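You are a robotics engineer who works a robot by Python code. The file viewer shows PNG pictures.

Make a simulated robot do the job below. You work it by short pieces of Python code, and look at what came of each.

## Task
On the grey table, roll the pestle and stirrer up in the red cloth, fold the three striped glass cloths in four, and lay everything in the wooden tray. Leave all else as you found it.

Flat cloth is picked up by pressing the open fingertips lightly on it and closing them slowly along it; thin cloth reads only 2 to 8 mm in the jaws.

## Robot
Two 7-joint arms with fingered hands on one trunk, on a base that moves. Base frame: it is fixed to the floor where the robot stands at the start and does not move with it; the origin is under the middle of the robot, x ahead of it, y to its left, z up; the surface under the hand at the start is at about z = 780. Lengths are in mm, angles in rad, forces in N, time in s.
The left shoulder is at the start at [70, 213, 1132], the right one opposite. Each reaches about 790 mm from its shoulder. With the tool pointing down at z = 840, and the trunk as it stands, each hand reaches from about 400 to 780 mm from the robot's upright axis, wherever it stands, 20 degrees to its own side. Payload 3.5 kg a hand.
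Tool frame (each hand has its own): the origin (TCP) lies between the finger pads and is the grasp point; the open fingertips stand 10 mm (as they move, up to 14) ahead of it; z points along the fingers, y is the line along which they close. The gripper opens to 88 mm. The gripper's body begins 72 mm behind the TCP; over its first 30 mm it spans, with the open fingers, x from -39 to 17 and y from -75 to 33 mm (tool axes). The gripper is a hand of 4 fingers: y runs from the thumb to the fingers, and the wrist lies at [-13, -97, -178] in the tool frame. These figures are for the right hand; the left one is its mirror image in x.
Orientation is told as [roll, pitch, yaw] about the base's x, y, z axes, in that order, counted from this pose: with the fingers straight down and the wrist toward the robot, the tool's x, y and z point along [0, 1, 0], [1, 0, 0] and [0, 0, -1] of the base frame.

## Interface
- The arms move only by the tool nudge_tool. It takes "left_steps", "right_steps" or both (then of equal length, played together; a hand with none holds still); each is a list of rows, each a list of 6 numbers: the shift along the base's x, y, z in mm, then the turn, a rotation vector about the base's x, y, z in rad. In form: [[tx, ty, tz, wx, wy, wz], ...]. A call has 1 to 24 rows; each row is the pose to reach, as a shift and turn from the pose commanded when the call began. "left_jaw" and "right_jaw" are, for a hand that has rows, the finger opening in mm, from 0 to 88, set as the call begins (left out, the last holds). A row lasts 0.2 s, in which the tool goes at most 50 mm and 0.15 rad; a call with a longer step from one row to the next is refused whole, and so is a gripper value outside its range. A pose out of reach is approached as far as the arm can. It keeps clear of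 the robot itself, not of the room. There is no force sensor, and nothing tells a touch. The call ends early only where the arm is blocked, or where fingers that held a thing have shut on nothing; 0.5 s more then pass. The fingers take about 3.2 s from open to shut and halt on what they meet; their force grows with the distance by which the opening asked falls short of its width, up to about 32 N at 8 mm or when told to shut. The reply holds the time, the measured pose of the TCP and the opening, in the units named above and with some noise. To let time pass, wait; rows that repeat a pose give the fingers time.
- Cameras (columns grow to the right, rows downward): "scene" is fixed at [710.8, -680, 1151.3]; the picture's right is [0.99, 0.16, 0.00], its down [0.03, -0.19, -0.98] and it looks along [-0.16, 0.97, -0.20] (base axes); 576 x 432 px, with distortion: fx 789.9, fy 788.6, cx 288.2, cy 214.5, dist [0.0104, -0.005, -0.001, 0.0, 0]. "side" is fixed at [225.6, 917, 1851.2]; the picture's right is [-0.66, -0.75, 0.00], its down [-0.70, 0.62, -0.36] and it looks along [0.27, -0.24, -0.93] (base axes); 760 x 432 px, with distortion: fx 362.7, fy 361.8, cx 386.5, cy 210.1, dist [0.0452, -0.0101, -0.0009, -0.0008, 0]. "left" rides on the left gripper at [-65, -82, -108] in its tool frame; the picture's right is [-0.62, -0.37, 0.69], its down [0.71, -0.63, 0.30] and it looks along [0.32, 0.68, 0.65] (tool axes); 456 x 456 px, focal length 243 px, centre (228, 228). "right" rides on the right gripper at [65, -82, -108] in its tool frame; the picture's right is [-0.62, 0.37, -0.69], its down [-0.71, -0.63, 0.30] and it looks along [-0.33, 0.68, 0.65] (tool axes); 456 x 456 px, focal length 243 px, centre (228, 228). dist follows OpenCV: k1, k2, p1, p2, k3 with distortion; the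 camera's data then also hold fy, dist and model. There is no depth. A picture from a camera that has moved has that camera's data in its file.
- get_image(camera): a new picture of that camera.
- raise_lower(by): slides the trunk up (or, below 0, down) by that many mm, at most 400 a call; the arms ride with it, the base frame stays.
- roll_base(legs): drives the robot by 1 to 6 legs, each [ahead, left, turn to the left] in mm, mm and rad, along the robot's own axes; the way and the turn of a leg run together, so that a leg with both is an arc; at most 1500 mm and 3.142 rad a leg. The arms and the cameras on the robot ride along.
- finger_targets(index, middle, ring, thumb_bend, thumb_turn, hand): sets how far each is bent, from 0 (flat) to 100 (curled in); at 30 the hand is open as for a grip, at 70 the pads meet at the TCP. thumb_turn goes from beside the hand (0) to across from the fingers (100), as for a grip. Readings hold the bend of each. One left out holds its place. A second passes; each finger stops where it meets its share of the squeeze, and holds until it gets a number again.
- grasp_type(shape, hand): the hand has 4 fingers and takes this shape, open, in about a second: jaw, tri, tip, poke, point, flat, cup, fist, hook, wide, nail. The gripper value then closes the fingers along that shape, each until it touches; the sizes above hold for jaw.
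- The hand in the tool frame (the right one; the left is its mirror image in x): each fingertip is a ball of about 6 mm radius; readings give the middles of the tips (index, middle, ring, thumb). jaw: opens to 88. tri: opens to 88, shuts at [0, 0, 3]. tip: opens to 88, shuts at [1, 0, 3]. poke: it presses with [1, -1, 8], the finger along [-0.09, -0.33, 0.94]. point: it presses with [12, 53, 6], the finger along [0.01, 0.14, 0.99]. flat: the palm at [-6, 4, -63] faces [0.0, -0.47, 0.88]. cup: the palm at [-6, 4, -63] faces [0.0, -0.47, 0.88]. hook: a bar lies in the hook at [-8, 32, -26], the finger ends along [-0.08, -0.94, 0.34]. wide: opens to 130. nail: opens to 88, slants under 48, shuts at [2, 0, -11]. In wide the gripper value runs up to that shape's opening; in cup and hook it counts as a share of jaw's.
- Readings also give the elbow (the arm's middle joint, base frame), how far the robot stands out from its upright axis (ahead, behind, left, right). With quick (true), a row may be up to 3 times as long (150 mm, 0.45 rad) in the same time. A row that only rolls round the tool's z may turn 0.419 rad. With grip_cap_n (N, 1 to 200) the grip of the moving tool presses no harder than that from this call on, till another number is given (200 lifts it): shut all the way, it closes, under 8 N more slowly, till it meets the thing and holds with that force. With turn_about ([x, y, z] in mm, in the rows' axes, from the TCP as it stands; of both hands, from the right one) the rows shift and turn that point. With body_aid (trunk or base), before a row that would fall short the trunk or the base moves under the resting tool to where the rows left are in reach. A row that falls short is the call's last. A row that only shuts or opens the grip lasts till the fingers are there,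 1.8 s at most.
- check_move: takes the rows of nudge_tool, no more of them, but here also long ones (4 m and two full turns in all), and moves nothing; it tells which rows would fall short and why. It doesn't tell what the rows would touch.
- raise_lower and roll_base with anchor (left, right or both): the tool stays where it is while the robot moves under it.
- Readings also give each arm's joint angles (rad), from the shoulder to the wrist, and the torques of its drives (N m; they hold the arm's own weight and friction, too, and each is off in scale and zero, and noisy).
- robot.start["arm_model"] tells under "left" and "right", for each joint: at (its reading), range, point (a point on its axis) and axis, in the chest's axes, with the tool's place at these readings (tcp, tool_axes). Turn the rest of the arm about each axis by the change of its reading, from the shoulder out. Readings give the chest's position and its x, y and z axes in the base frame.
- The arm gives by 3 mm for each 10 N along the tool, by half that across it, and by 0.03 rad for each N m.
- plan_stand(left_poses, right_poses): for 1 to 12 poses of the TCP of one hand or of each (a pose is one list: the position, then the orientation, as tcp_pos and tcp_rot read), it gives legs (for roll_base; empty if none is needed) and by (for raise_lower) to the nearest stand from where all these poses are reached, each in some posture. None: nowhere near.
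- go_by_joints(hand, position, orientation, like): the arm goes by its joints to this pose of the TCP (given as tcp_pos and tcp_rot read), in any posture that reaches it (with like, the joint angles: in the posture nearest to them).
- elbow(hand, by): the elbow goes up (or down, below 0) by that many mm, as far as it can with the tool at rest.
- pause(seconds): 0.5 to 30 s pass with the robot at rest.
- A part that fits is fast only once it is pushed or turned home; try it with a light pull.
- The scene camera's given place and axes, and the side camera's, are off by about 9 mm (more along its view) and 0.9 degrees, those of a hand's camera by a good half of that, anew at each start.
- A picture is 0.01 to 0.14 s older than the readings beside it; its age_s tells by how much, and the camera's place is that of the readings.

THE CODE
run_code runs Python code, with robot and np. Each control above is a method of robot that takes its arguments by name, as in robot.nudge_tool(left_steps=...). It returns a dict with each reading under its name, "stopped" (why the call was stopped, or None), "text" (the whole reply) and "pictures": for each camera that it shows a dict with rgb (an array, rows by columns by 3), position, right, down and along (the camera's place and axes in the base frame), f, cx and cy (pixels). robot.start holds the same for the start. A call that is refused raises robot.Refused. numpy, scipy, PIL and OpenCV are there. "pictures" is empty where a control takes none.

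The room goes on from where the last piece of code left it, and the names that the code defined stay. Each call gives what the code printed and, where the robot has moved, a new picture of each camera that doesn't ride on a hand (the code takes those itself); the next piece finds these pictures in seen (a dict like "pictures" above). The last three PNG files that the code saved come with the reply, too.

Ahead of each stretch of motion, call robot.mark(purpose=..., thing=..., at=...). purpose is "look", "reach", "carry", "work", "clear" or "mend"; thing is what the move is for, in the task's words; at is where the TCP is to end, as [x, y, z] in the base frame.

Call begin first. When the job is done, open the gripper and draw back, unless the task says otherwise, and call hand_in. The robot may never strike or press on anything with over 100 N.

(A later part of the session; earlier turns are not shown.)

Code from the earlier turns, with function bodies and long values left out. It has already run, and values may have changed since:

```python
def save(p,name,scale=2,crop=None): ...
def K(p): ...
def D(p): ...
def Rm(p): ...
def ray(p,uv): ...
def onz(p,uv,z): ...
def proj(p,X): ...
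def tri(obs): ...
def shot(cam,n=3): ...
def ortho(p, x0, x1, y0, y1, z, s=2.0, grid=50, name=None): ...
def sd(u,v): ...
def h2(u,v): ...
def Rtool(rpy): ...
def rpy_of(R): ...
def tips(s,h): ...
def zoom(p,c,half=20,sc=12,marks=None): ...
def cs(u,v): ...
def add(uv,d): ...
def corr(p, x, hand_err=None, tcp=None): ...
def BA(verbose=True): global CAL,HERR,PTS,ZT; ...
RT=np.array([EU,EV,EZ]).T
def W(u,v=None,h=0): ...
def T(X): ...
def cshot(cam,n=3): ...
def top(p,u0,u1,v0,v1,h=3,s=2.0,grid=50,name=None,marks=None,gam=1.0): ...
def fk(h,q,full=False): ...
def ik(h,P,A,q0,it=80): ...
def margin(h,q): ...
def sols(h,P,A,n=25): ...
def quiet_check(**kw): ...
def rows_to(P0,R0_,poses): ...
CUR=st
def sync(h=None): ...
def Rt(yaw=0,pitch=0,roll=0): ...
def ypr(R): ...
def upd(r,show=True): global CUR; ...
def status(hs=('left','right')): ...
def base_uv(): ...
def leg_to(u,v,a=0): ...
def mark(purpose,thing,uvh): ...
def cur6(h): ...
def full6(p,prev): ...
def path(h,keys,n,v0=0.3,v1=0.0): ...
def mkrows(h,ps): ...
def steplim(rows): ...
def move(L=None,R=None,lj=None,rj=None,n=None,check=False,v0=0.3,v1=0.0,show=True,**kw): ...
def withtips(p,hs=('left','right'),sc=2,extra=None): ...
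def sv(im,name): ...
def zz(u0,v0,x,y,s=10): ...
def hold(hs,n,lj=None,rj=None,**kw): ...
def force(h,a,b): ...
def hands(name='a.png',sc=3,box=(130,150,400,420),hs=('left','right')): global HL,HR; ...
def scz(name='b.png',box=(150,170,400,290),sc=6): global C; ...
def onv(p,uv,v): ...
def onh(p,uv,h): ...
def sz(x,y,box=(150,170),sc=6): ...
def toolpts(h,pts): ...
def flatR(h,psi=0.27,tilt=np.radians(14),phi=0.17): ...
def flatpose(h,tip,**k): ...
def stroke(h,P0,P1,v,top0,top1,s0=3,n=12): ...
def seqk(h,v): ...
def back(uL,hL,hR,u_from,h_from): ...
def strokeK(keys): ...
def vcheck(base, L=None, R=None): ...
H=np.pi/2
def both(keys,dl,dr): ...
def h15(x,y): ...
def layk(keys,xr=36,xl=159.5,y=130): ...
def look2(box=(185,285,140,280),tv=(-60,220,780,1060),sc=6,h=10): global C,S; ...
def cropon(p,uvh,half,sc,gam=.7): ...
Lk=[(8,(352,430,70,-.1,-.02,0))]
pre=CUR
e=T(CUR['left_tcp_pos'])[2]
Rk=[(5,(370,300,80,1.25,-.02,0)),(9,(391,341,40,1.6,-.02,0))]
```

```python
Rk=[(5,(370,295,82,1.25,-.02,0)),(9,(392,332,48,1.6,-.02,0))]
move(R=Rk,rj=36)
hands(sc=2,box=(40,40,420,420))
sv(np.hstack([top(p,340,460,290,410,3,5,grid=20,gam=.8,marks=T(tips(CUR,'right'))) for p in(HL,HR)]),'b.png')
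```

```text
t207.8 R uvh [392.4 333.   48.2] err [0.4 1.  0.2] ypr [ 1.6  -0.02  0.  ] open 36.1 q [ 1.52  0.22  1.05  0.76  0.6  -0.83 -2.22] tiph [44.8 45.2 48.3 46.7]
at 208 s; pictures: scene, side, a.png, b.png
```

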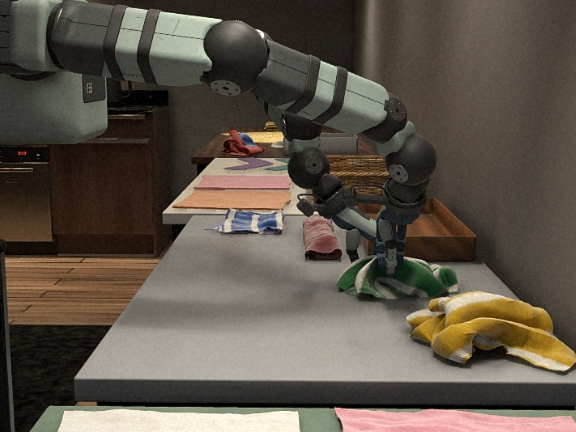

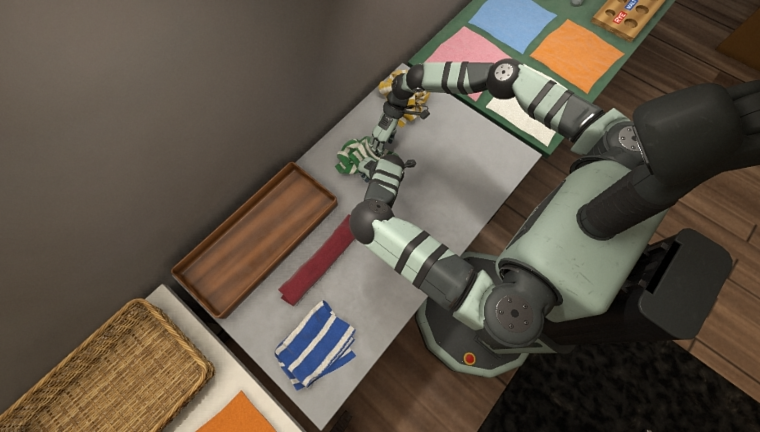

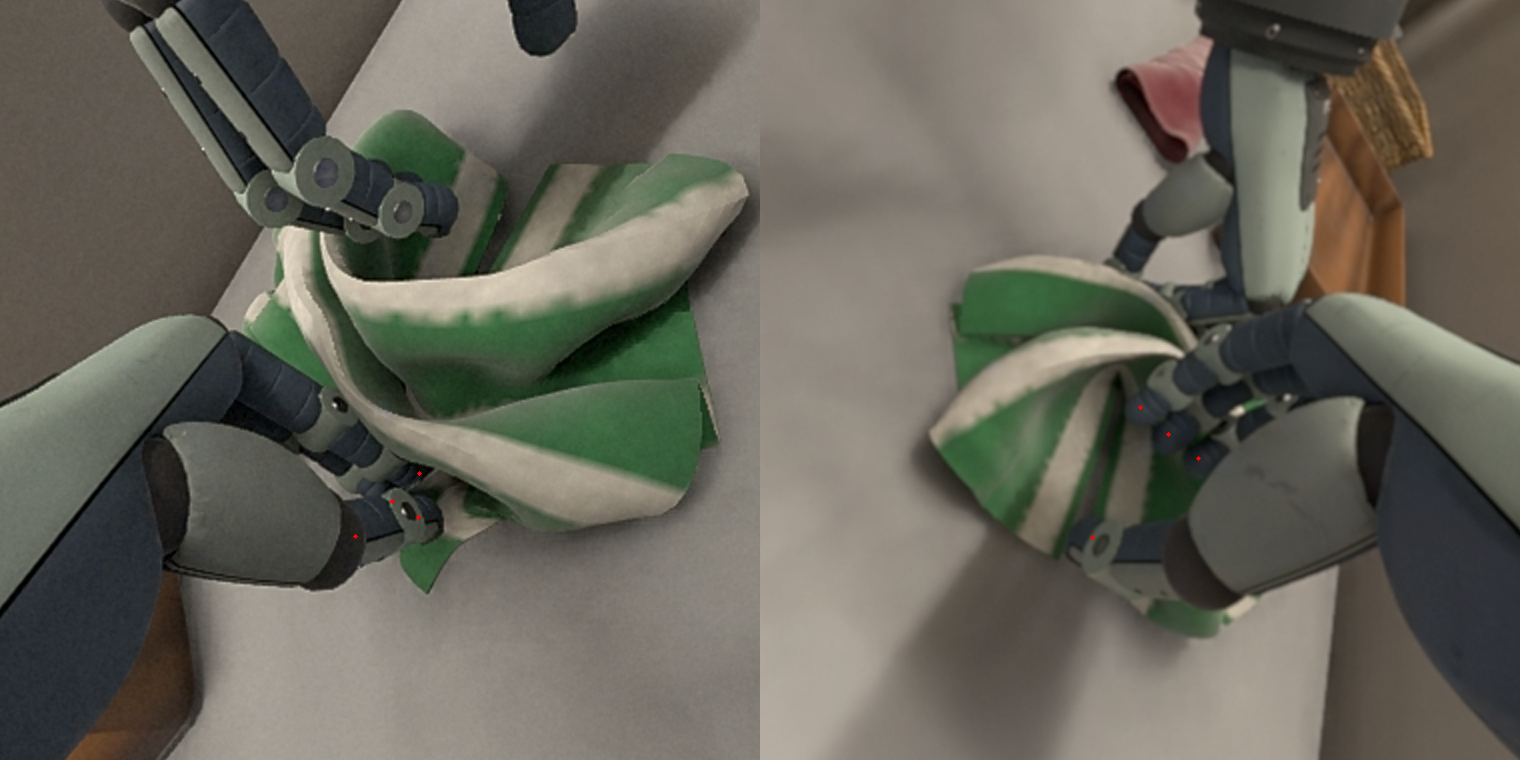

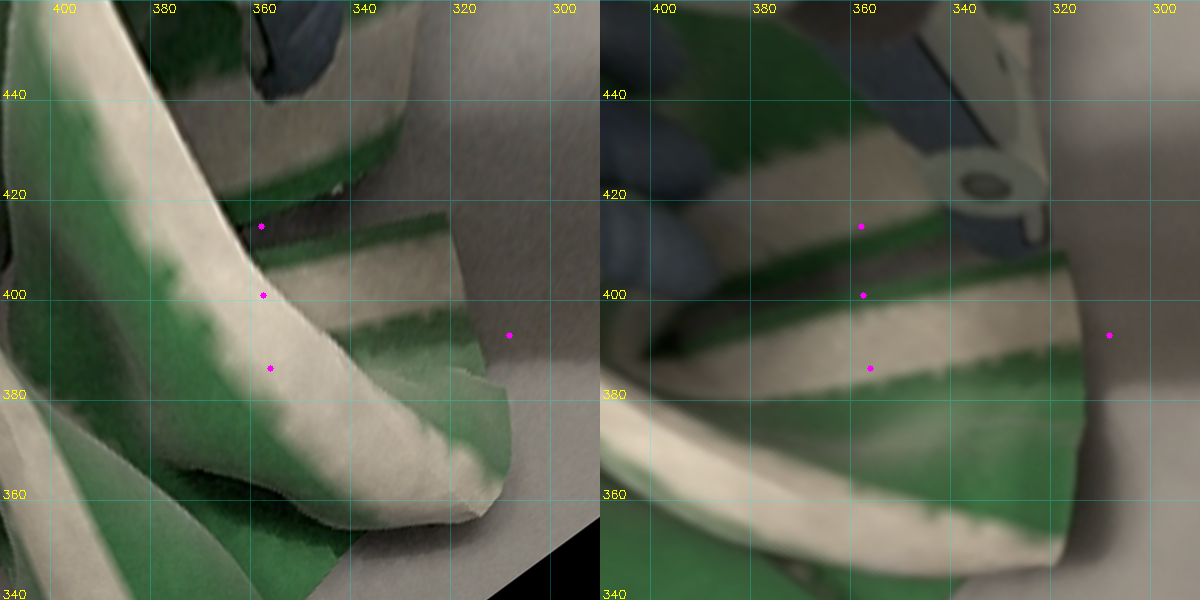

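```python
sync('right'); pre=CUR
move(R=[(4,(391,340,22,1.68)),(8,(391,345.5,6.5,1.68))])
print(force('right',pre,CUR)[0])
e=T(CUR['right_tcp_pos'])[2]
move(R=[(1,(391,346,e-3)),(7,(390,353,e-3))],rj=0,n=10,v0=1,grip_cap_n=18)
print(CUR['right_fingertips'])
hands(sc=2,box=(40,40,420,420))
```

```text
t209.9 R uvh [392.  344.6   8.3] err [ 1.  -0.9  1.8] ypr [ 1.68 -0.02  0.  ] open 36.4 q [ 1.4   0.06  0.9   0.47  0.46 -1.01 -2.21] tiph [4.9 5.3 8.4 6.8]
[-1.2  0.4  6.2]
t212.4 R uvh [391.8 353.2   8.5] err [1.8 0.2 3.2] ypr [ 1.68 -0.02 -0.  ] open 0.0 q [ 1.4   0.04  0.91  0.47  0.45 -1.   -2.2 ] tiph [5.1 5.7 8.6 5.5]
[[4.6, 3.5, 3.4], [-9.7, 3.0, 2.9], [-21.8, -0.9, 0.0], [-1.2, -7.5, 2.9]]
at 213 s; pictures: scene, side, a.png
```

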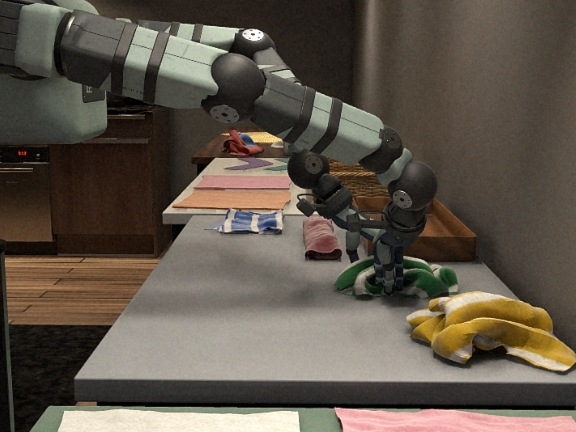

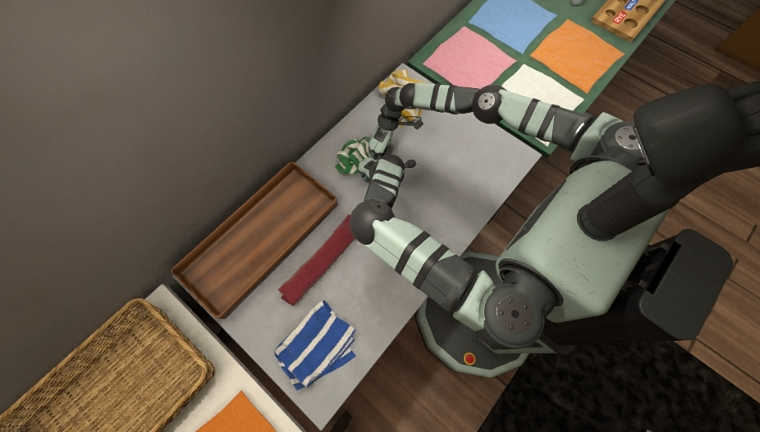

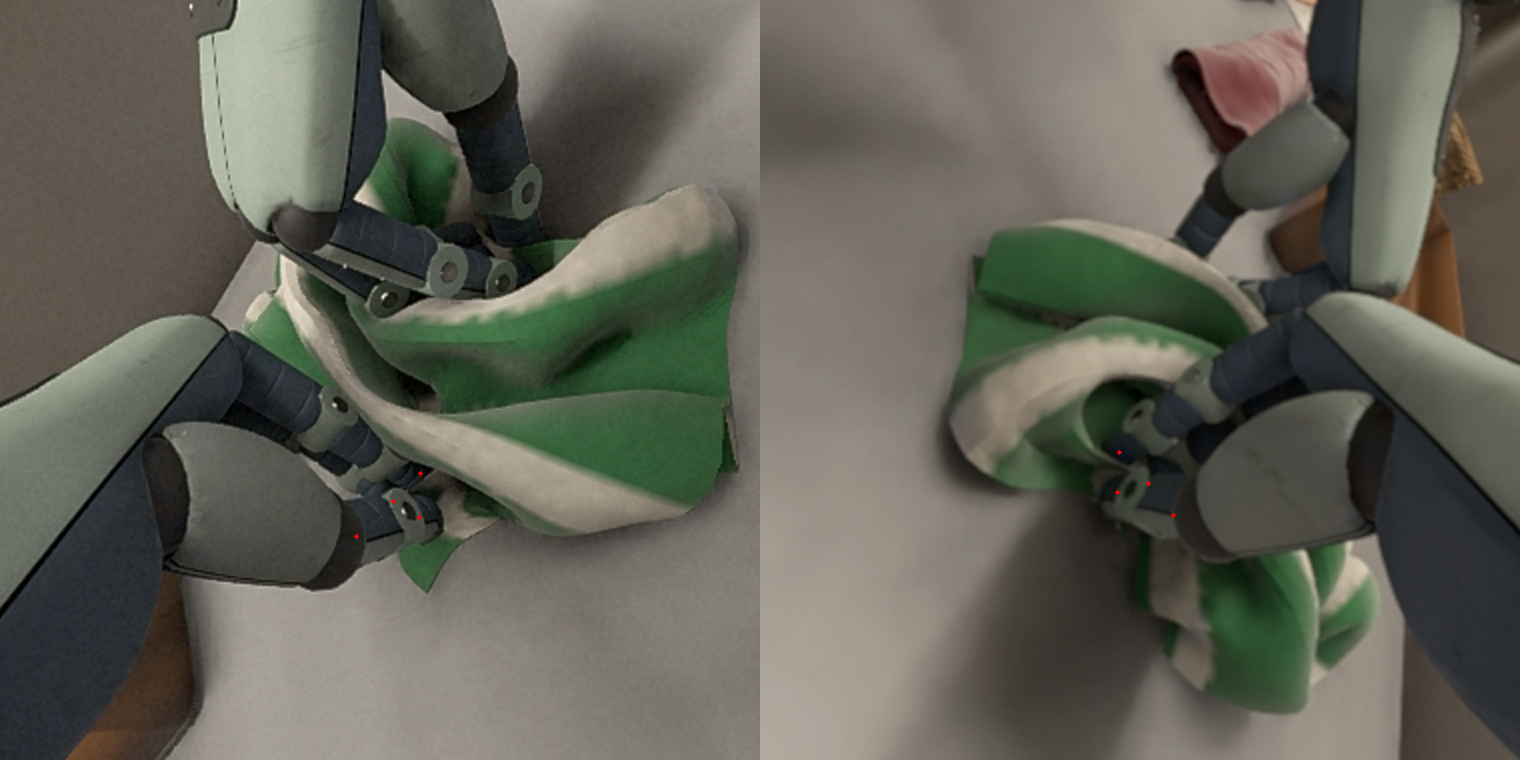

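```python
mark('work','green striped glass cloth',(420,490,420))
Lk=[(4,(368,432,45,-.1,-.05)),(13,(375,470,215,-.1,-.3)),(24,(425,492,420,-.1,-.6))]
Rk=[(4,(385,345,42,1.5,-.05)),(13,(378,300,212,.7,-.3)),(24,(420,288,417,.1,-.6))]
move(Lk,Rk,check=True)
print(vcheck((-305,390,0),[(425,492,420,-.1,-.6),(500,492,385,-.1,-.7),(300,492,200,-.1,-.45),(110,492,22,-.1,-.2)],[(420,288,417,.1,-.6),(495,270,385,.1,-.7),(300,270,200,.1,-.45),(105,270,22,.1,-.2)]))
```

```text
[(np.float64(25.6), np.float64(0.036)), (np.float64(25.3), np.float64(0.107))] every row is in reach
every row is in reach
at 213 s; pictures: scene, side
```

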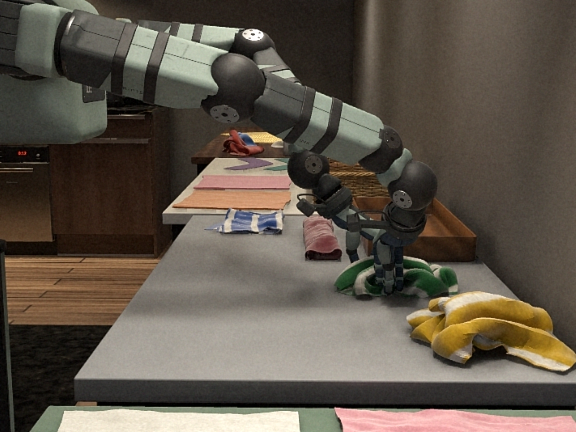

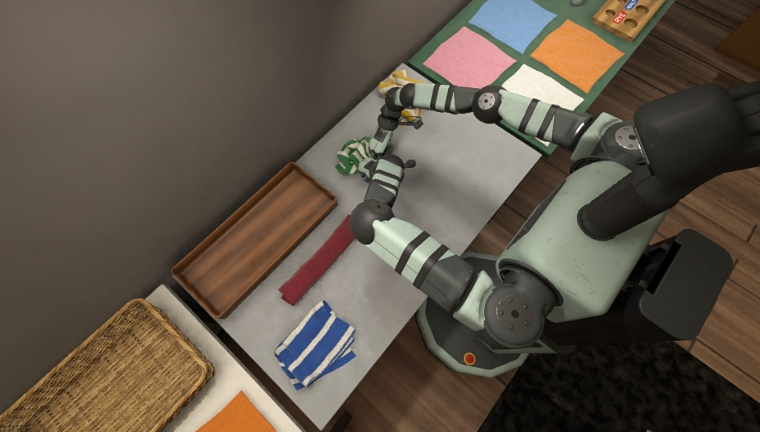

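```python
move(Lk,Rk)
print(CUR['left_fingertips'],CUR['right_fingertips'])
hands(sc=1.5,box=(0,0,456,456)); S=cshot('side',2); save(S,'b.png',4,(280,60,480,240))
```

```text
t217.7 L uvh [424.6 492.4 421. ] err [-0.4  0.4  1. ] ypr [-0.1  -0.59  0.  ] open 0.0 q [ 2.28  0.5   1.26  1.76  0.97  0.52 -0.47] tiph [418.9 419.3 420.  412.7]
t217.7 R uvh [420.  286.7 416.5] err [-0.  -1.3 -0.5] ypr [ 0.11 -0.6  -0.01] open 0.0 q [ 1.94  0.66  1.75  1.8   1.21  0.69 -0.69] tiph [415.7 415.7 416.1 411. ]
[[-6.2, 0.5, 2.9], [6.5, 2.6, 3.8], [23.2, -1.1, 0.5], [1.2, -10.0, 3.2]] [[6.5, 2.8, 2.8], [-11.0, 3.2, 3.2], [-21.8, -0.9, 0.0], [-2.9, -5.8, 2.7]]
at 221 s; pictures: scene, side, a.png, b.png
```

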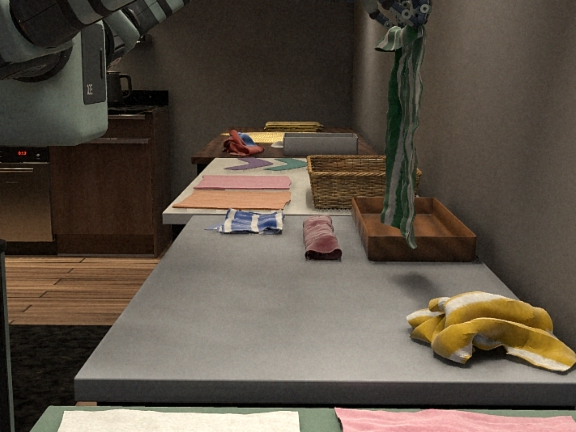

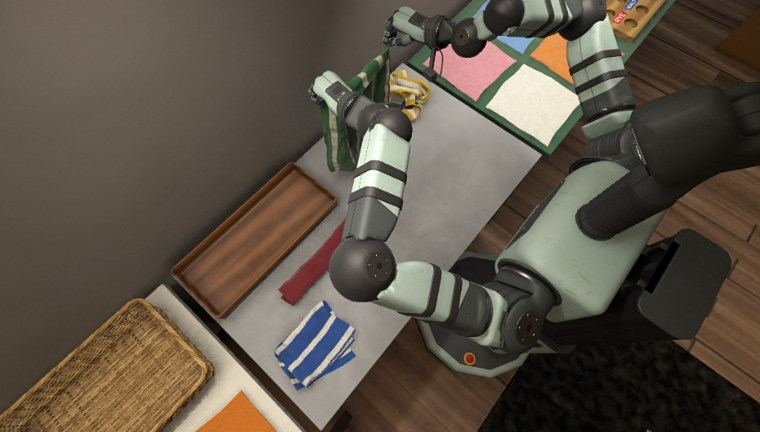

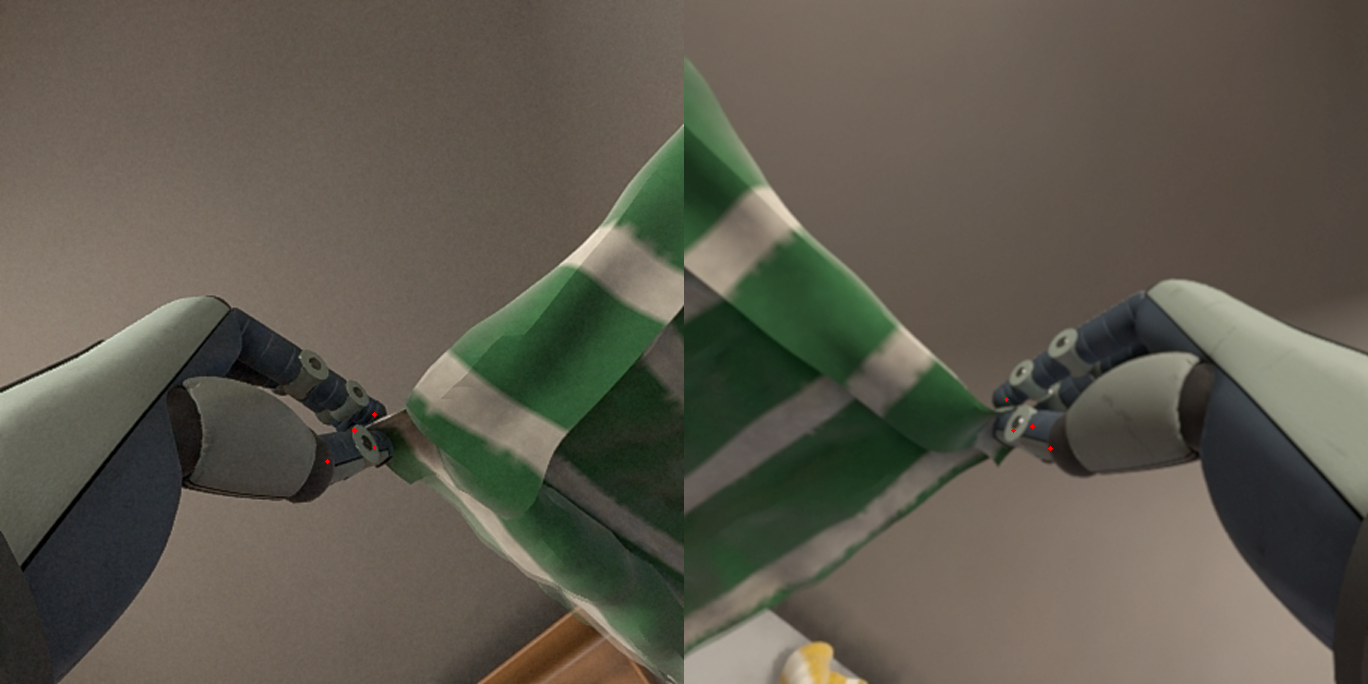

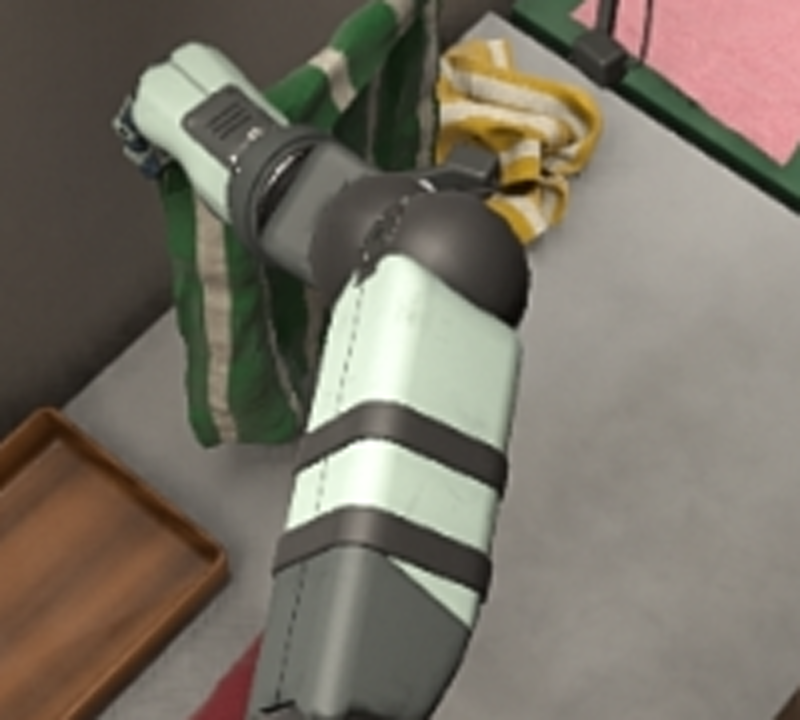

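```python
C=cshot('scene',4)
print(onv(C,(414,247),300),onv(C,(382,222),480))
def tt(*o): X,e=tri(o); return T(X).round(1),e
s3=tt((HL,h15(603,248)),(HR,h15(779-684,207))); print('s3 top',s3)
s3e=tt((HL,h15(674,314)),(HR,h15(712-684,288))); print('s3 edge',s3e)
def sd4(x,y): return (280+(x+.5)/4-.5,60+(y+.5)/4-.5)
print('s3 side',tt((HL,h15(603,248)),(S,sd4(328,55))), 's4',tt((HR,h15(908-684,340)),(S,sd4(398,3))))
print('s2 on u=425',[ (lambda o,d:(T(o)+(d@RT)*(u-T(o)[0])/(d@RT)[0]).round())(*ray(HL,h15(432,374))) for u in (415,425)])
print('corner',tt((S,sd4(200,442)),(C,(382,222))))
```

```text
[427.8 300.   87.1] [399.4 480.   90.3]
s3 top (array([408.6, 393.7, 407.1]), [0.2, 0.2])
s3 edge (array([412.1, 391.6, 369.5]), [1.3, 1.3])
s3 side (array([410.1, 391.6, 407.2]), [1.7, 1.7]) s4 (array([403.8, 337.5, 409.7]), [0.6, 0.6])
s2 on u=425 [array([415., 457., 417.]), array([425., 459., 413.])]
corner (array([424.2, 523.6,  91.4]), [22.0, 22.0])
at 221 s; pictures: none, as the robot has not moved
```

```python
upd(robot.roll_base(legs=[leg_to(-305,385)]),False); sync(); print(base_uv())
Lk=[(12,(505,502,352,-.1,-.7,0))]; Rk=[(12,(498,264,349,.1,-.7,0))]
move(Lk,Rk)
print(CUR['left_fingertips'],CUR['right_fingertips'])
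S=cshot('side',2); save(S,'b.png',4,(280,60,480,240))
```

```text
(array([-312.9,  378.5]), -0.001, 1189.8)
t226.5 L uvh [505.5 501.5 351.6] err [ 0.5 -0.5 -0.4] ypr [-0.1 -0.7 -0. ] open 0.0 q [ 1.87  0.24  1.07  0.83  0.31  0.26 -0.96] tiph [349.7 350.4 350.5 342.7]
t226.5 R uvh [498.2 264.1 349.1] err [0.2 0.1 0.1] ypr [ 0.1 -0.7  0. ] open 0.0 q [ 1.72  0.32  1.48  0.9   0.37  0.41 -1.31] tiph [348.8 348.7 348.5 343.3]
[[-6.2, 0.5, 2.9], [6.5, 2.6, 3.8], [23.2, -1.1, 0.5], [1.2, -10.0, 3.2]] [[6.5, 2.8, 2.8], [-11.0, 3.2, 3.2], [-21.8, -0.9, 0.0], [-2.9, -5.8, 2.7]]
at 228 s; pictures: scene, side, b.png
```

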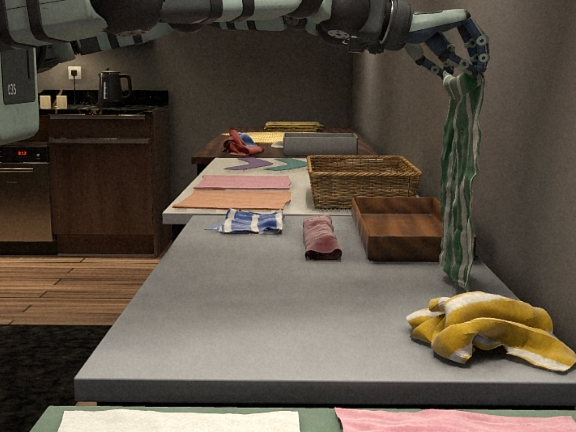

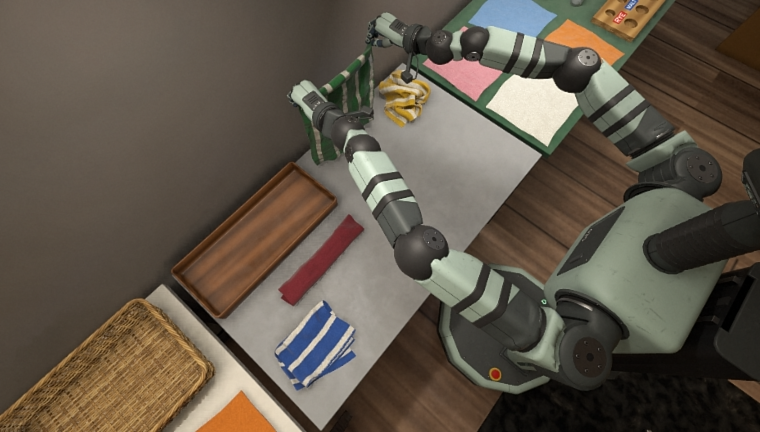

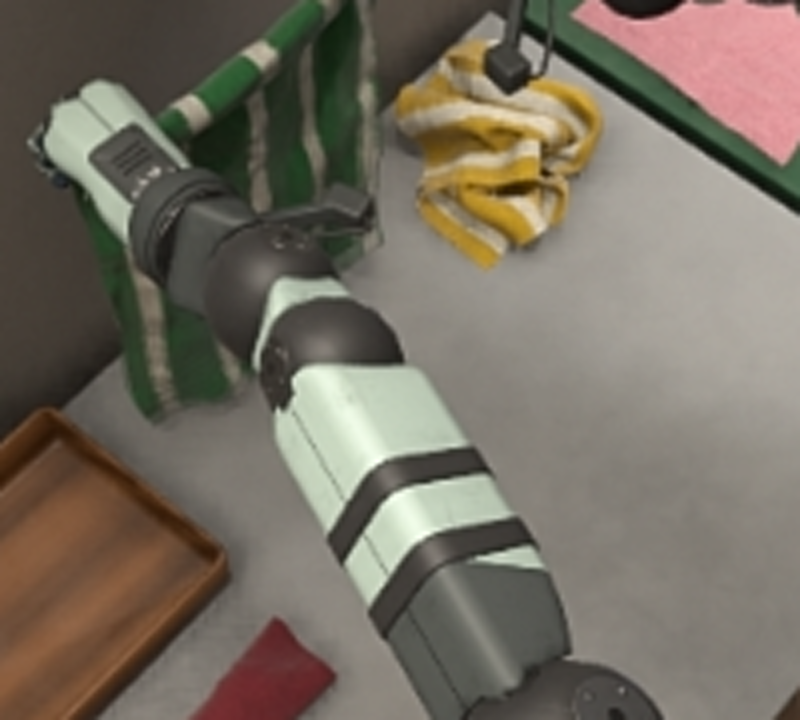

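```python
ks=[(4,462,330,-.65),(9,378,268,-.5),(14,283,185,-.35),(19,190,100,-.15),(24,122,42,0.0)]
Lk=[(t,(u+3.5,502,h+1.5,-.1,p)) for t,u,h,p in ks]; Rk=[(t,(u-3.5,264,h-1.5,.1,p)) for t,u,h,p in ks]
move(Lk,Rk,check=True)
move(Lk,Rk)
look2(box=(230,350,150,470),tv=(40,520,200,570),sc=4,h=4)
```

```text
[(np.float64(26.6), np.float64(0.043)), (np.float64(26.6), np.float64(0.043))] every row is in reach
t234.0 L uvh [126.4 500.8  43.8] err [ 0.9 -1.2  0.3] ypr [-0.1  0.  -0. ] open 0.0 q [ 1.7   0.54  0.96  2.15  0.9   0.82 -0.22] tiph [40.9 40.  43.2 41. ]
t234.0 R uvh [119.5 263.8  40.4] err [ 1.  -0.2 -0.1] ypr [0.1 0.  0. ] open 0.0 q [ 1.33  0.67  1.43  2.14  1.2   0.94 -0.35] tiph [37.1 37.2 40.4 38. ]
at 234 s; pictures: scene, side, a.png, b.png
```

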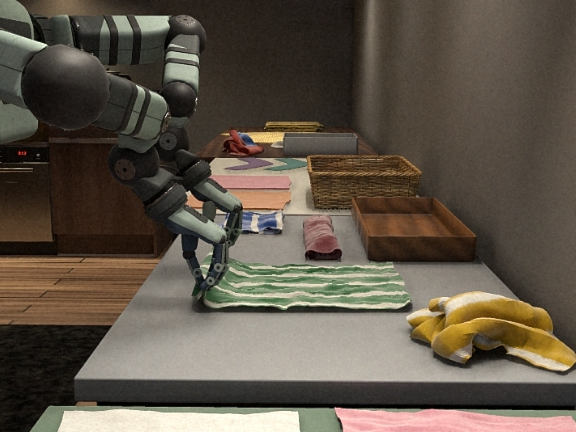

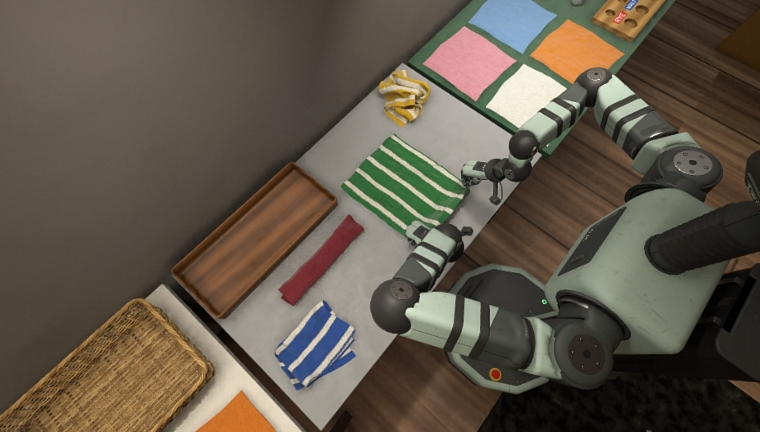

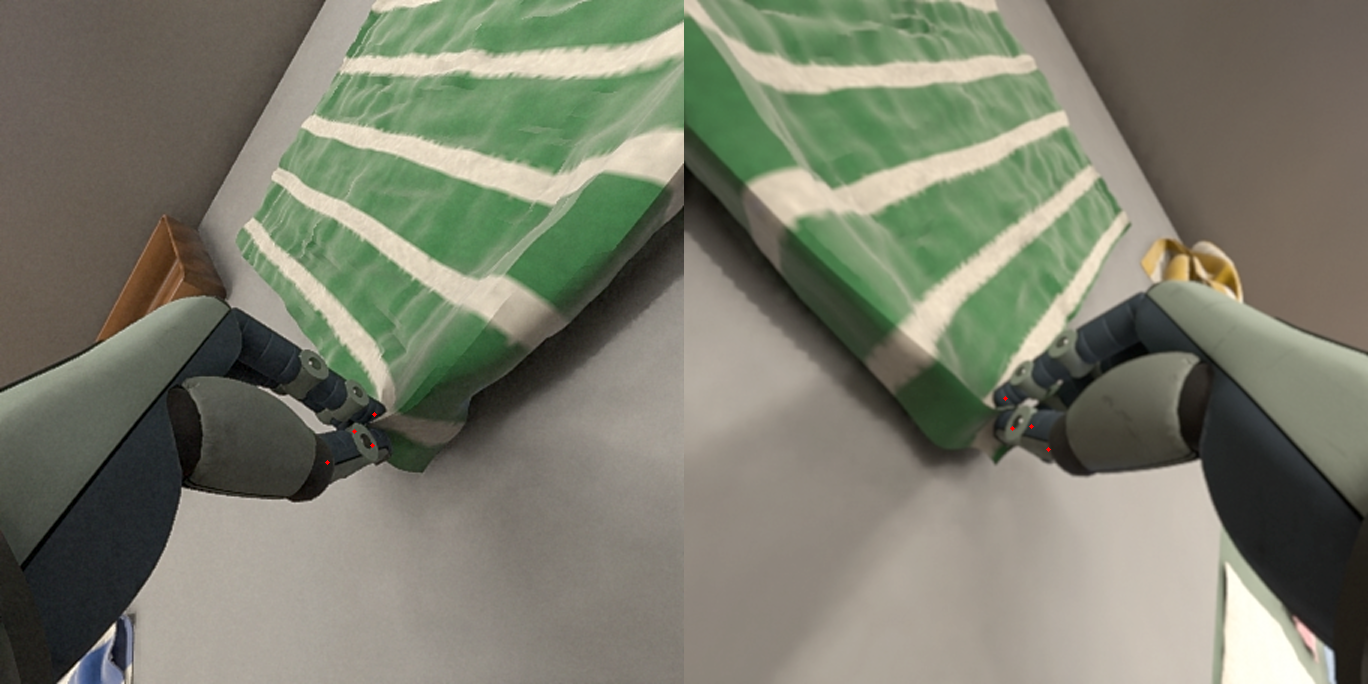

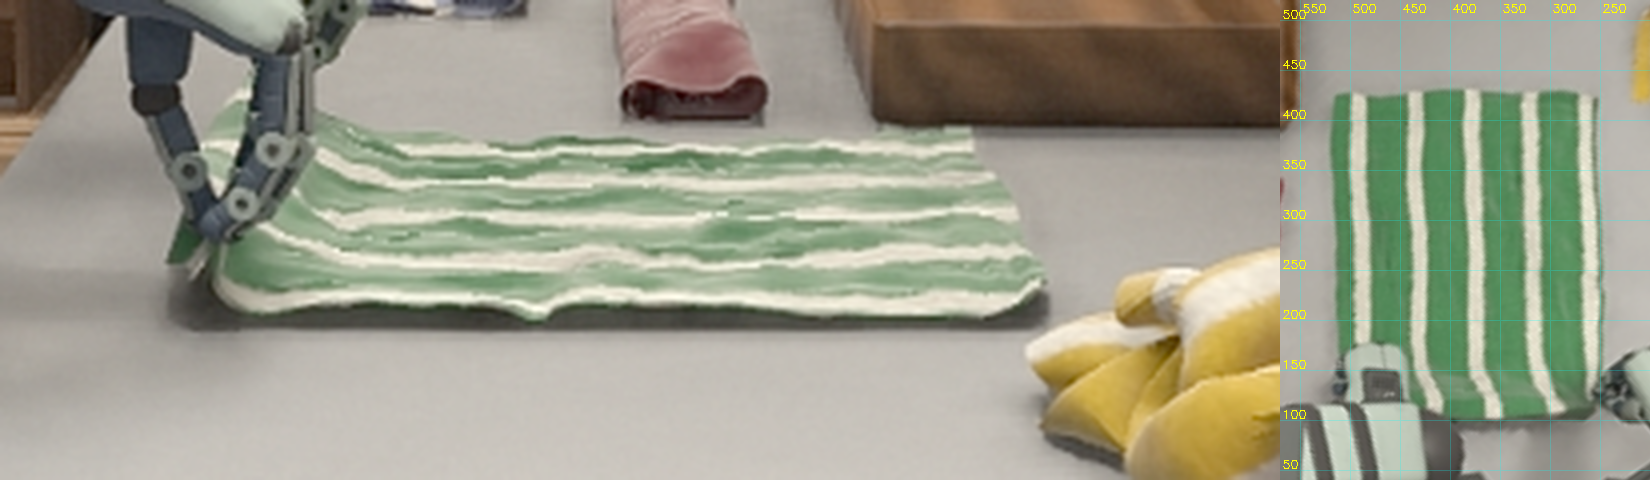

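```python
def two(ks,vl,vr,yaw=.1,du=3.5,dh=1.5):
    return [(t,(u+du,vl,h+dh,-yaw,p,0)) for t,u,h,p in ks],[(t,(u-du,vr,h-dh,yaw,p,0)) for t,u,h,p in ks]
move(*two([(5,134,28,.3)],500,266),show=False)
mark('clear','green striped glass cloth',(110,500,60))
move(*two([(5,114,24,.2),(9,108,52,.05)],500,266),lj=32,rj=32,v1=.8,show=False)
mark('reach','green striped glass cloth',(245,492,9))
move(*two([(3,125,78,0),(10,240,70,-.02)],492,280),lj=50,rj=50,v0=.8)
look2(box=(230,350,100,470),tv=(20,480,220,550),sc=4,h=4)
```

```text
t240.7 L uvh [244.2 491.4  71.8] err [ 0.7 -0.6  0.3] ypr [-0.1  -0.02 -0.  ] open 48.7 q [ 1.74  0.47  1.02  1.73  0.77  0.52 -0.51] tiph [69.1 69.9 71.7 69.6]
t240.7 R uvh [237.3 280.4  68.5] err [0.8 0.4 0. ] ypr [ 0.1  -0.02 -0.  ] open 48.7 q [ 1.6   0.51  1.23  1.73  0.9   0.62 -0.57] tiph [66.3 66.3 67.7 66.7]
at 241 s; pictures: scene, side, a.png, b.png
```

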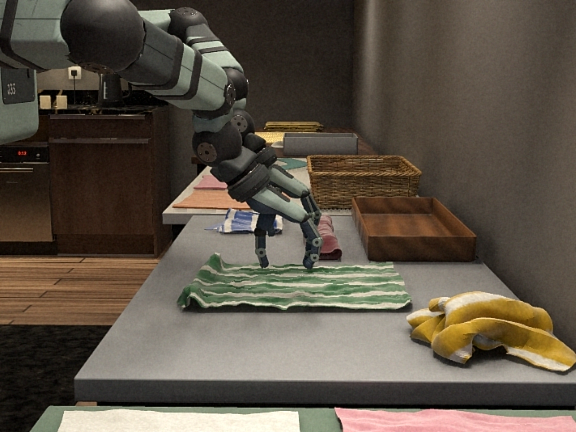

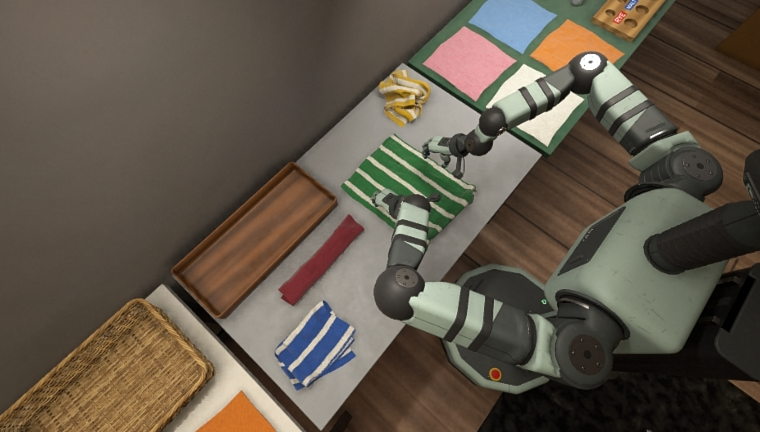

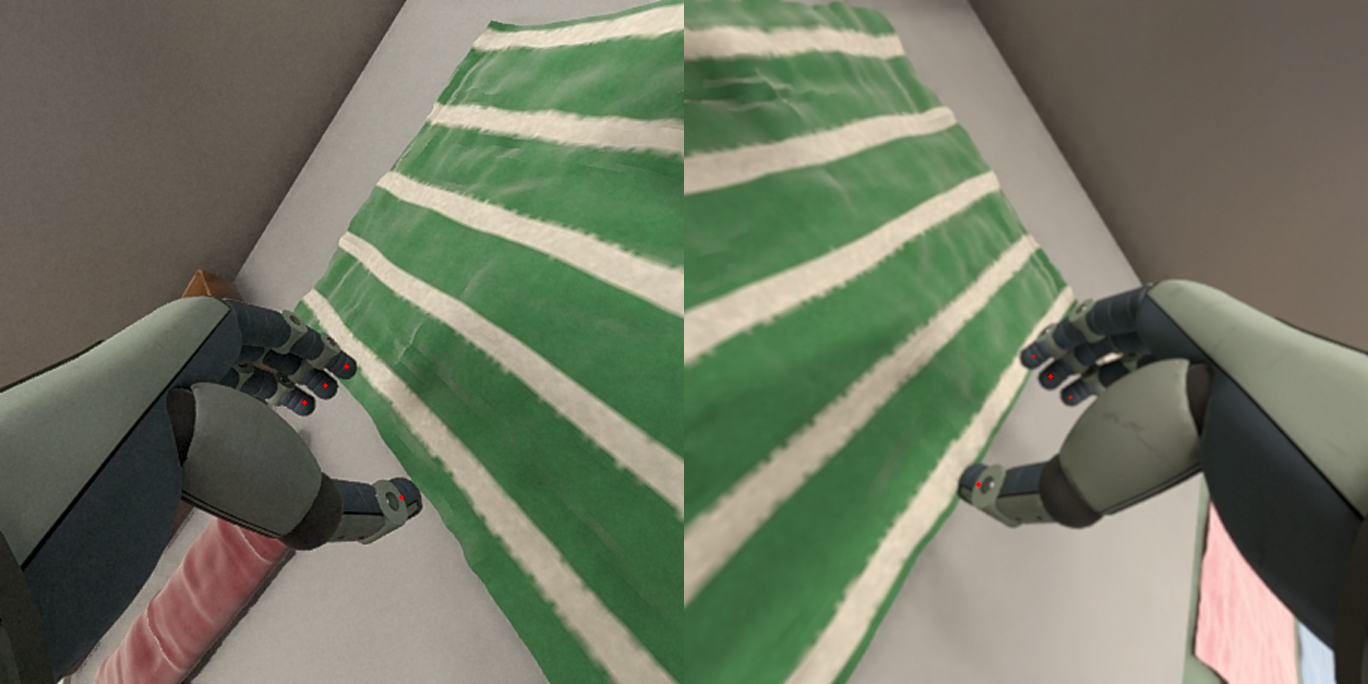

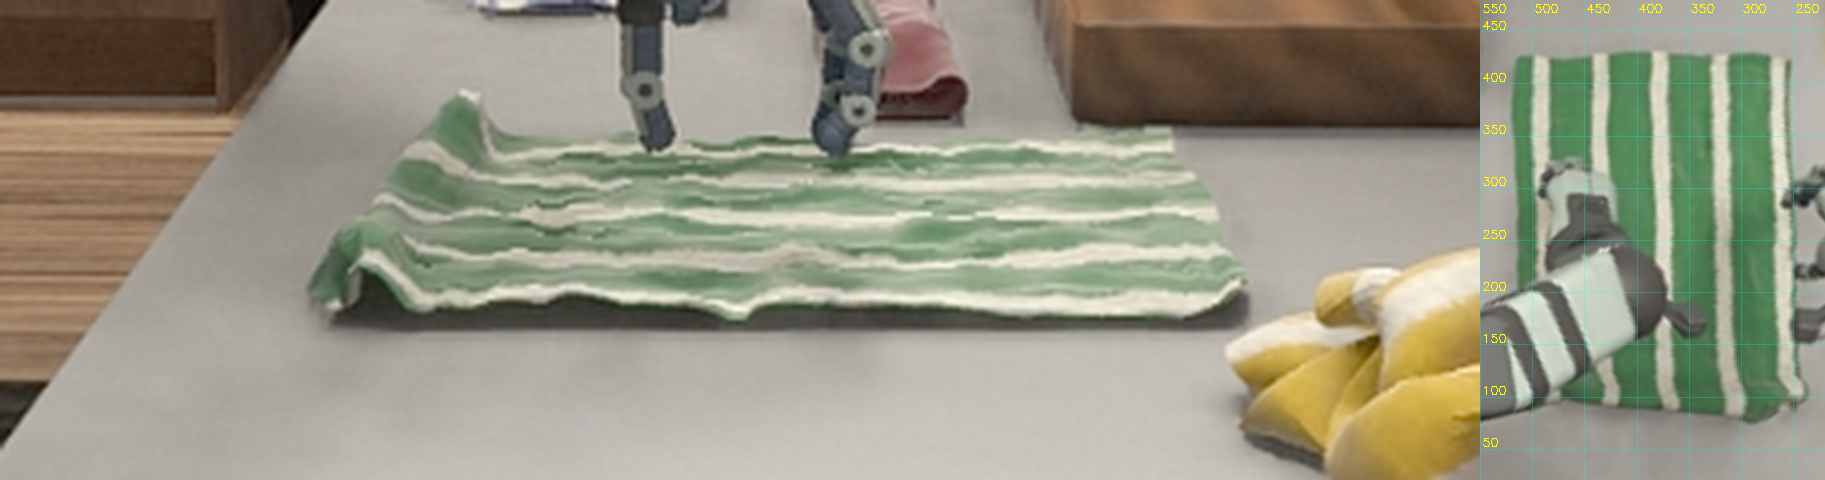

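```python
sync()
def rig(c,ang,half,h,pitch=0,toe=.1,du=3.5,dh=1.5,roll=0):
    # two hands on a line through c, turned by ang from the v axis
    e=np.array([-np.sin(ang),np.cos(ang)]); l=np.array(c)+half*e; r=np.array(c)-half*e
    return (l[0]+du,l[1],h+dh,ang-toe,pitch,-roll),(r[0]-du,r[1],h-dh,ang+toe,pitch,roll)
def rigk(ks,half,**k):
    P=[(t,rig(c,a,half,h,p,**k)) for t,c,a,h,p in ks]; return [(t,p[0]) for t,p in P],[(t,p[1]) for t,p in P]
A=-np.pi/4; d=np.array([-.7071,.7071]); c0=np.array([325,275.])
lift=[(4,(247,385),0,45,0),(12,(265,355),-.3,150,-.1),(22,c0,A,200,-.15)]
lay=[(4,c0+30*d,A,172,-.15),(11,c0+112*d,A,108,-.2),(17,c0+180*d,A,50,-.25),(22,c0+220*d,A,22,-.3)]
Lk,Rk=rigk([(0,(247,385),0,8,0)]+lift+lay+[(0,c0+245*d,A,40,-.3)],104)
b=base_uv()[0]
f2=rigk([(0,(230,385),0,100,0),(0,(215,385),np.pi/4,8,0),(0,(215,385),np.pi/4,160,0),(0,(215,385),0,160,0)],60,toe=.3)
print(vcheck((b[0],b[1],0),[p for t,p in Lk+f2[0]],[p for t,p in Rk+f2[1]]))
sv(np.hstack([top(HL,200,300,470,540,3,5,grid=20,marks=T(tips(CUR,'left'))),top(HR,200,300,230,300,3,5,grid=20,marks=T(tips(CUR,'right')))]),'a.png')
```

```text
right hand would fall short: row 7, 8, 9, 10 (row 7: the arm would meet the robot's body; short by 32.0 mm and 0.017 rad; another posture of the arm reaches the last pose; with body_aid the robot looks for a place from which the rows are in reach)
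at 241 s; pictures: scene, side, a.png
```

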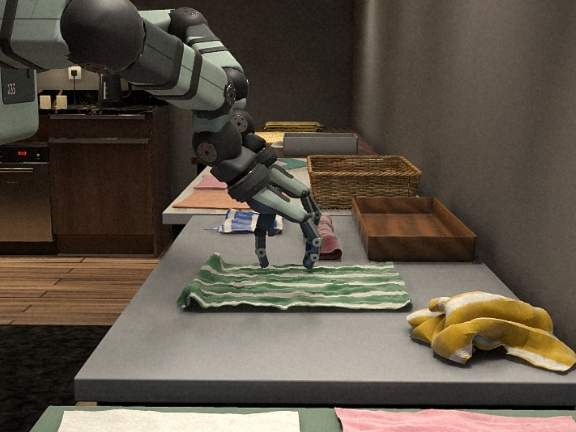

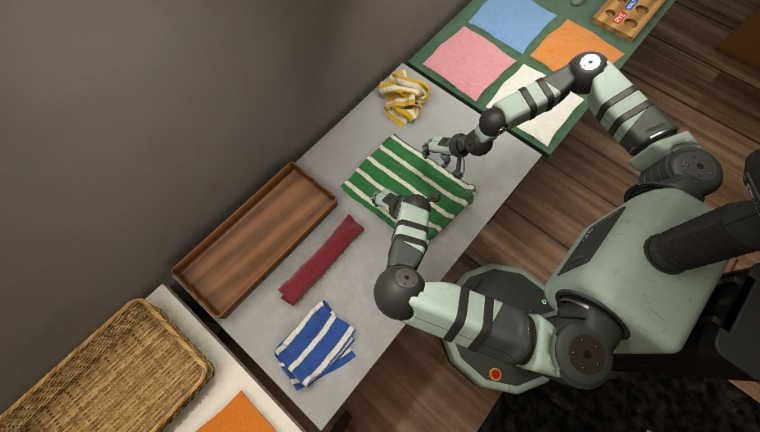

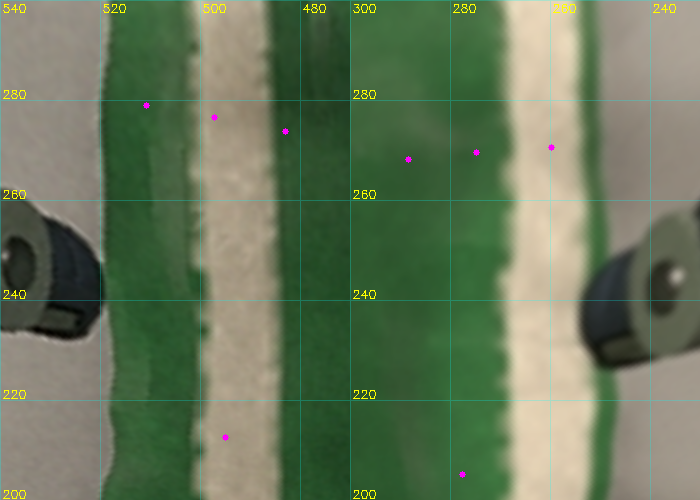

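```python
def plan1(c0,A,toeR,pe):
    d=np.array([-np.cos(A),-np.sin(A)]); c0=np.array(c0,float)
    lift=[(4,(247,385),0,45,0),(12,(265,355),A*.4,150,-.1),(22,c0,A,200,-.15)]
    lay=[(4,c0+30*d,A,172,-.15),(11,c0+112*d,A,108,-.15),(17,c0+180*d,A,50,pe),(22,c0+220*d,A,22,pe)]
    out=[]
    for seg in(lift,lay,[(4,c0+232*d,A,22,pe),(7,c0+243*d,A,40,pe)]):
        Lk,Rk=rigk(seg,106); Rk=[(t,p[:3]+(p[3]+(toeR-.1)*(p[3]-.1)/A,)+p[4:]) for t,p in Rk]; out.append((Lk,Rk))
    return out,c0+130*d
for c0,A,toeR,pe in [((345,265),-.785,.3,-.1),((345,265),-.7,.3,-.15),((355,275),-.62,.25,-.15)]:
    P,cc=plan1(c0,A,toeR,pe)
    f2=rigk([(0,cc,0.2,100,0),(0,cc,A+H,8,0),(0,cc,A+H,160,0),(0,cc,0,160,0)],60,toe=.3)
    print(c0,A,cc.round(),vcheck((b[0],b[1],0),[(250,492,8,-.1)]+[p for s in P for t,p in s[0]]+[p for t,p in f2[0]],[(244,280,8,.1)]+[p for s in P for t,p in s[1]]+[p for t,p in f2[1]]))
```

```text
(345, 265) -0.785 [253. 357.] left hand would fall short: row 4 (row 4: the arm is stretched; short by 23.0 mm and 0.052 rad; another posture of the arm reaches the last pose; with body_aid the robot looks for a place from which the rows are in reach)
(345, 265) -0.7 [246. 349.] left hand would fall short: row 4 (row 4: the arm is stretched; short by 9.0 mm and 0.017 rad; another posture of the arm reaches the last pose; with body_aid the robot looks for a place from which the rows are in reach)
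(355, 275) -0.62 [249. 351.] every row is in reach
at 241 s; pictures: scene, side
```

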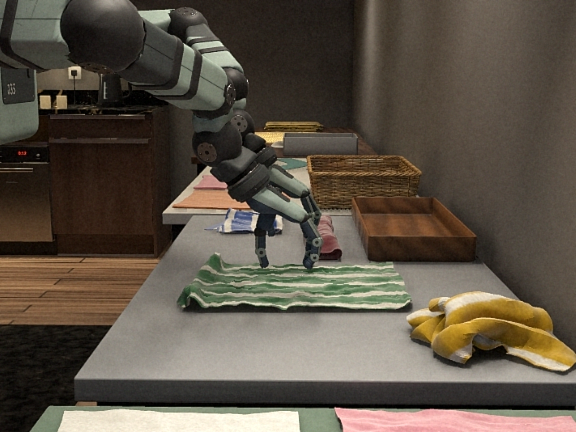

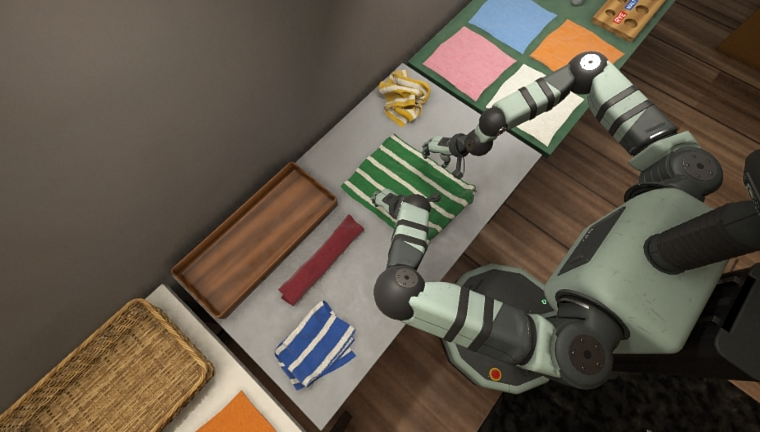

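```python
def press(Lp=None,Rp=None,n=8,depth=3):
    # go down onto the cloth, then keep about `depth` mm of give
    global pre
    sync(); pre=CUR
    k=lambda p:[(n//2,(p[0],p[1],28)+tuple(p[3:])),(n,p)] if p else None
    move(k(Lp),k(Rp))
    for h,p in(('left',Lp),('right',Rp)):
        if p: print(h,force(h,pre,CUR)[0],CUR[h+'_fingertips'])
def pinch(l=True,r=True,n=11,depth=3,cap=18):
    k=lambda h:[(1,(None,None,T(CUR[h+'_tcp_pos'])[2]-depth))]
    move(k('left') if l else None,k('right') if r else None,lj=0 if l else None,rj=0 if r else None,n=n,grip_cap_n=cap)
    gaps()
def gaps():
    for h in('left','right'):
        f=np.array(CUR[h+'_fingertips']); print(h,f.tolist(),'gap',np.linalg.norm(f[:2]-f[3],axis=1).round(1))
press((251,492,8,-.08,-.02),(244,280,6,.08,-.02))
mark('work','green striped glass cloth',(416,361,200))
pinch()
look2(box=(230,350,100,470),tv=(20,480,220,550),sc=4,h=4)
```

```text
t242.9 L uvh [251.4 491.3  11.2] err [ 0.4 -0.7  3.2] ypr [-0.08 -0.02 -0.01] open 49.8 q [ 1.6   0.42  0.96  1.59  0.62  0.56 -0.58] tiph [ 8.7  9.5 11.2  8.8]
t242.9 R uvh [244.  280.6   9.4] err [-0.   0.6  3.4] ypr [ 0.08 -0.02  0.  ] open 51.0 q [ 1.49  0.46  1.14  1.59  0.72  0.65 -0.66] tiph [7.4 7.4 8.6 5.1]
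left [-0.2 -0.2  7.3] [[-5.5, 30.2, 3.2], [9.0, 31.6, 2.4], [22.6, 32.5, 0.6], [0.2, -31.8, 1.7]]
right [-2.4 -0.9 10.2] [[4.8, 31.3, 2.7], [-8.9, 31.4, 2.7], [-23.9, 30.9, 1.4], [-0.9, -32.6, 3.6]]
t247.6 L uvh [250.6 490.3  11.9] err [-0.4 -1.7  3.7] ypr [-0.08 -0.03 -0.  ] open 0.0 q [ 1.6   0.42  0.97  1.59  0.62  0.57 -0.58] tiph [ 8.6  9.4 11.9  8.7]
t247.6 R uvh [243.8 279.7  10.2] err [-0.2 -0.3  3.8] ypr [ 0.07 -0.03 -0.  ] open 0.0 q [ 1.49  0.46  1.14  1.6   0.72  0.66 -0.66] tiph [ 7.3  6.2 10.   7.3]
left [[-4.4, -0.5, 3.3], [9.9, -0.1, 2.4], [22.6, -0.7, -0.1], [1.1, -11.7, 2.9]] gap [12.5 14.6]
right [[7.2, -0.5, 2.9], [-8.2, 0.1, 4.0], [-23.7, -1.0, 0.2], [1.1, -11.5, 2.6]] gap [12.6 14.9]
at 248 s; pictures: scene, side, a.png, b.png
```

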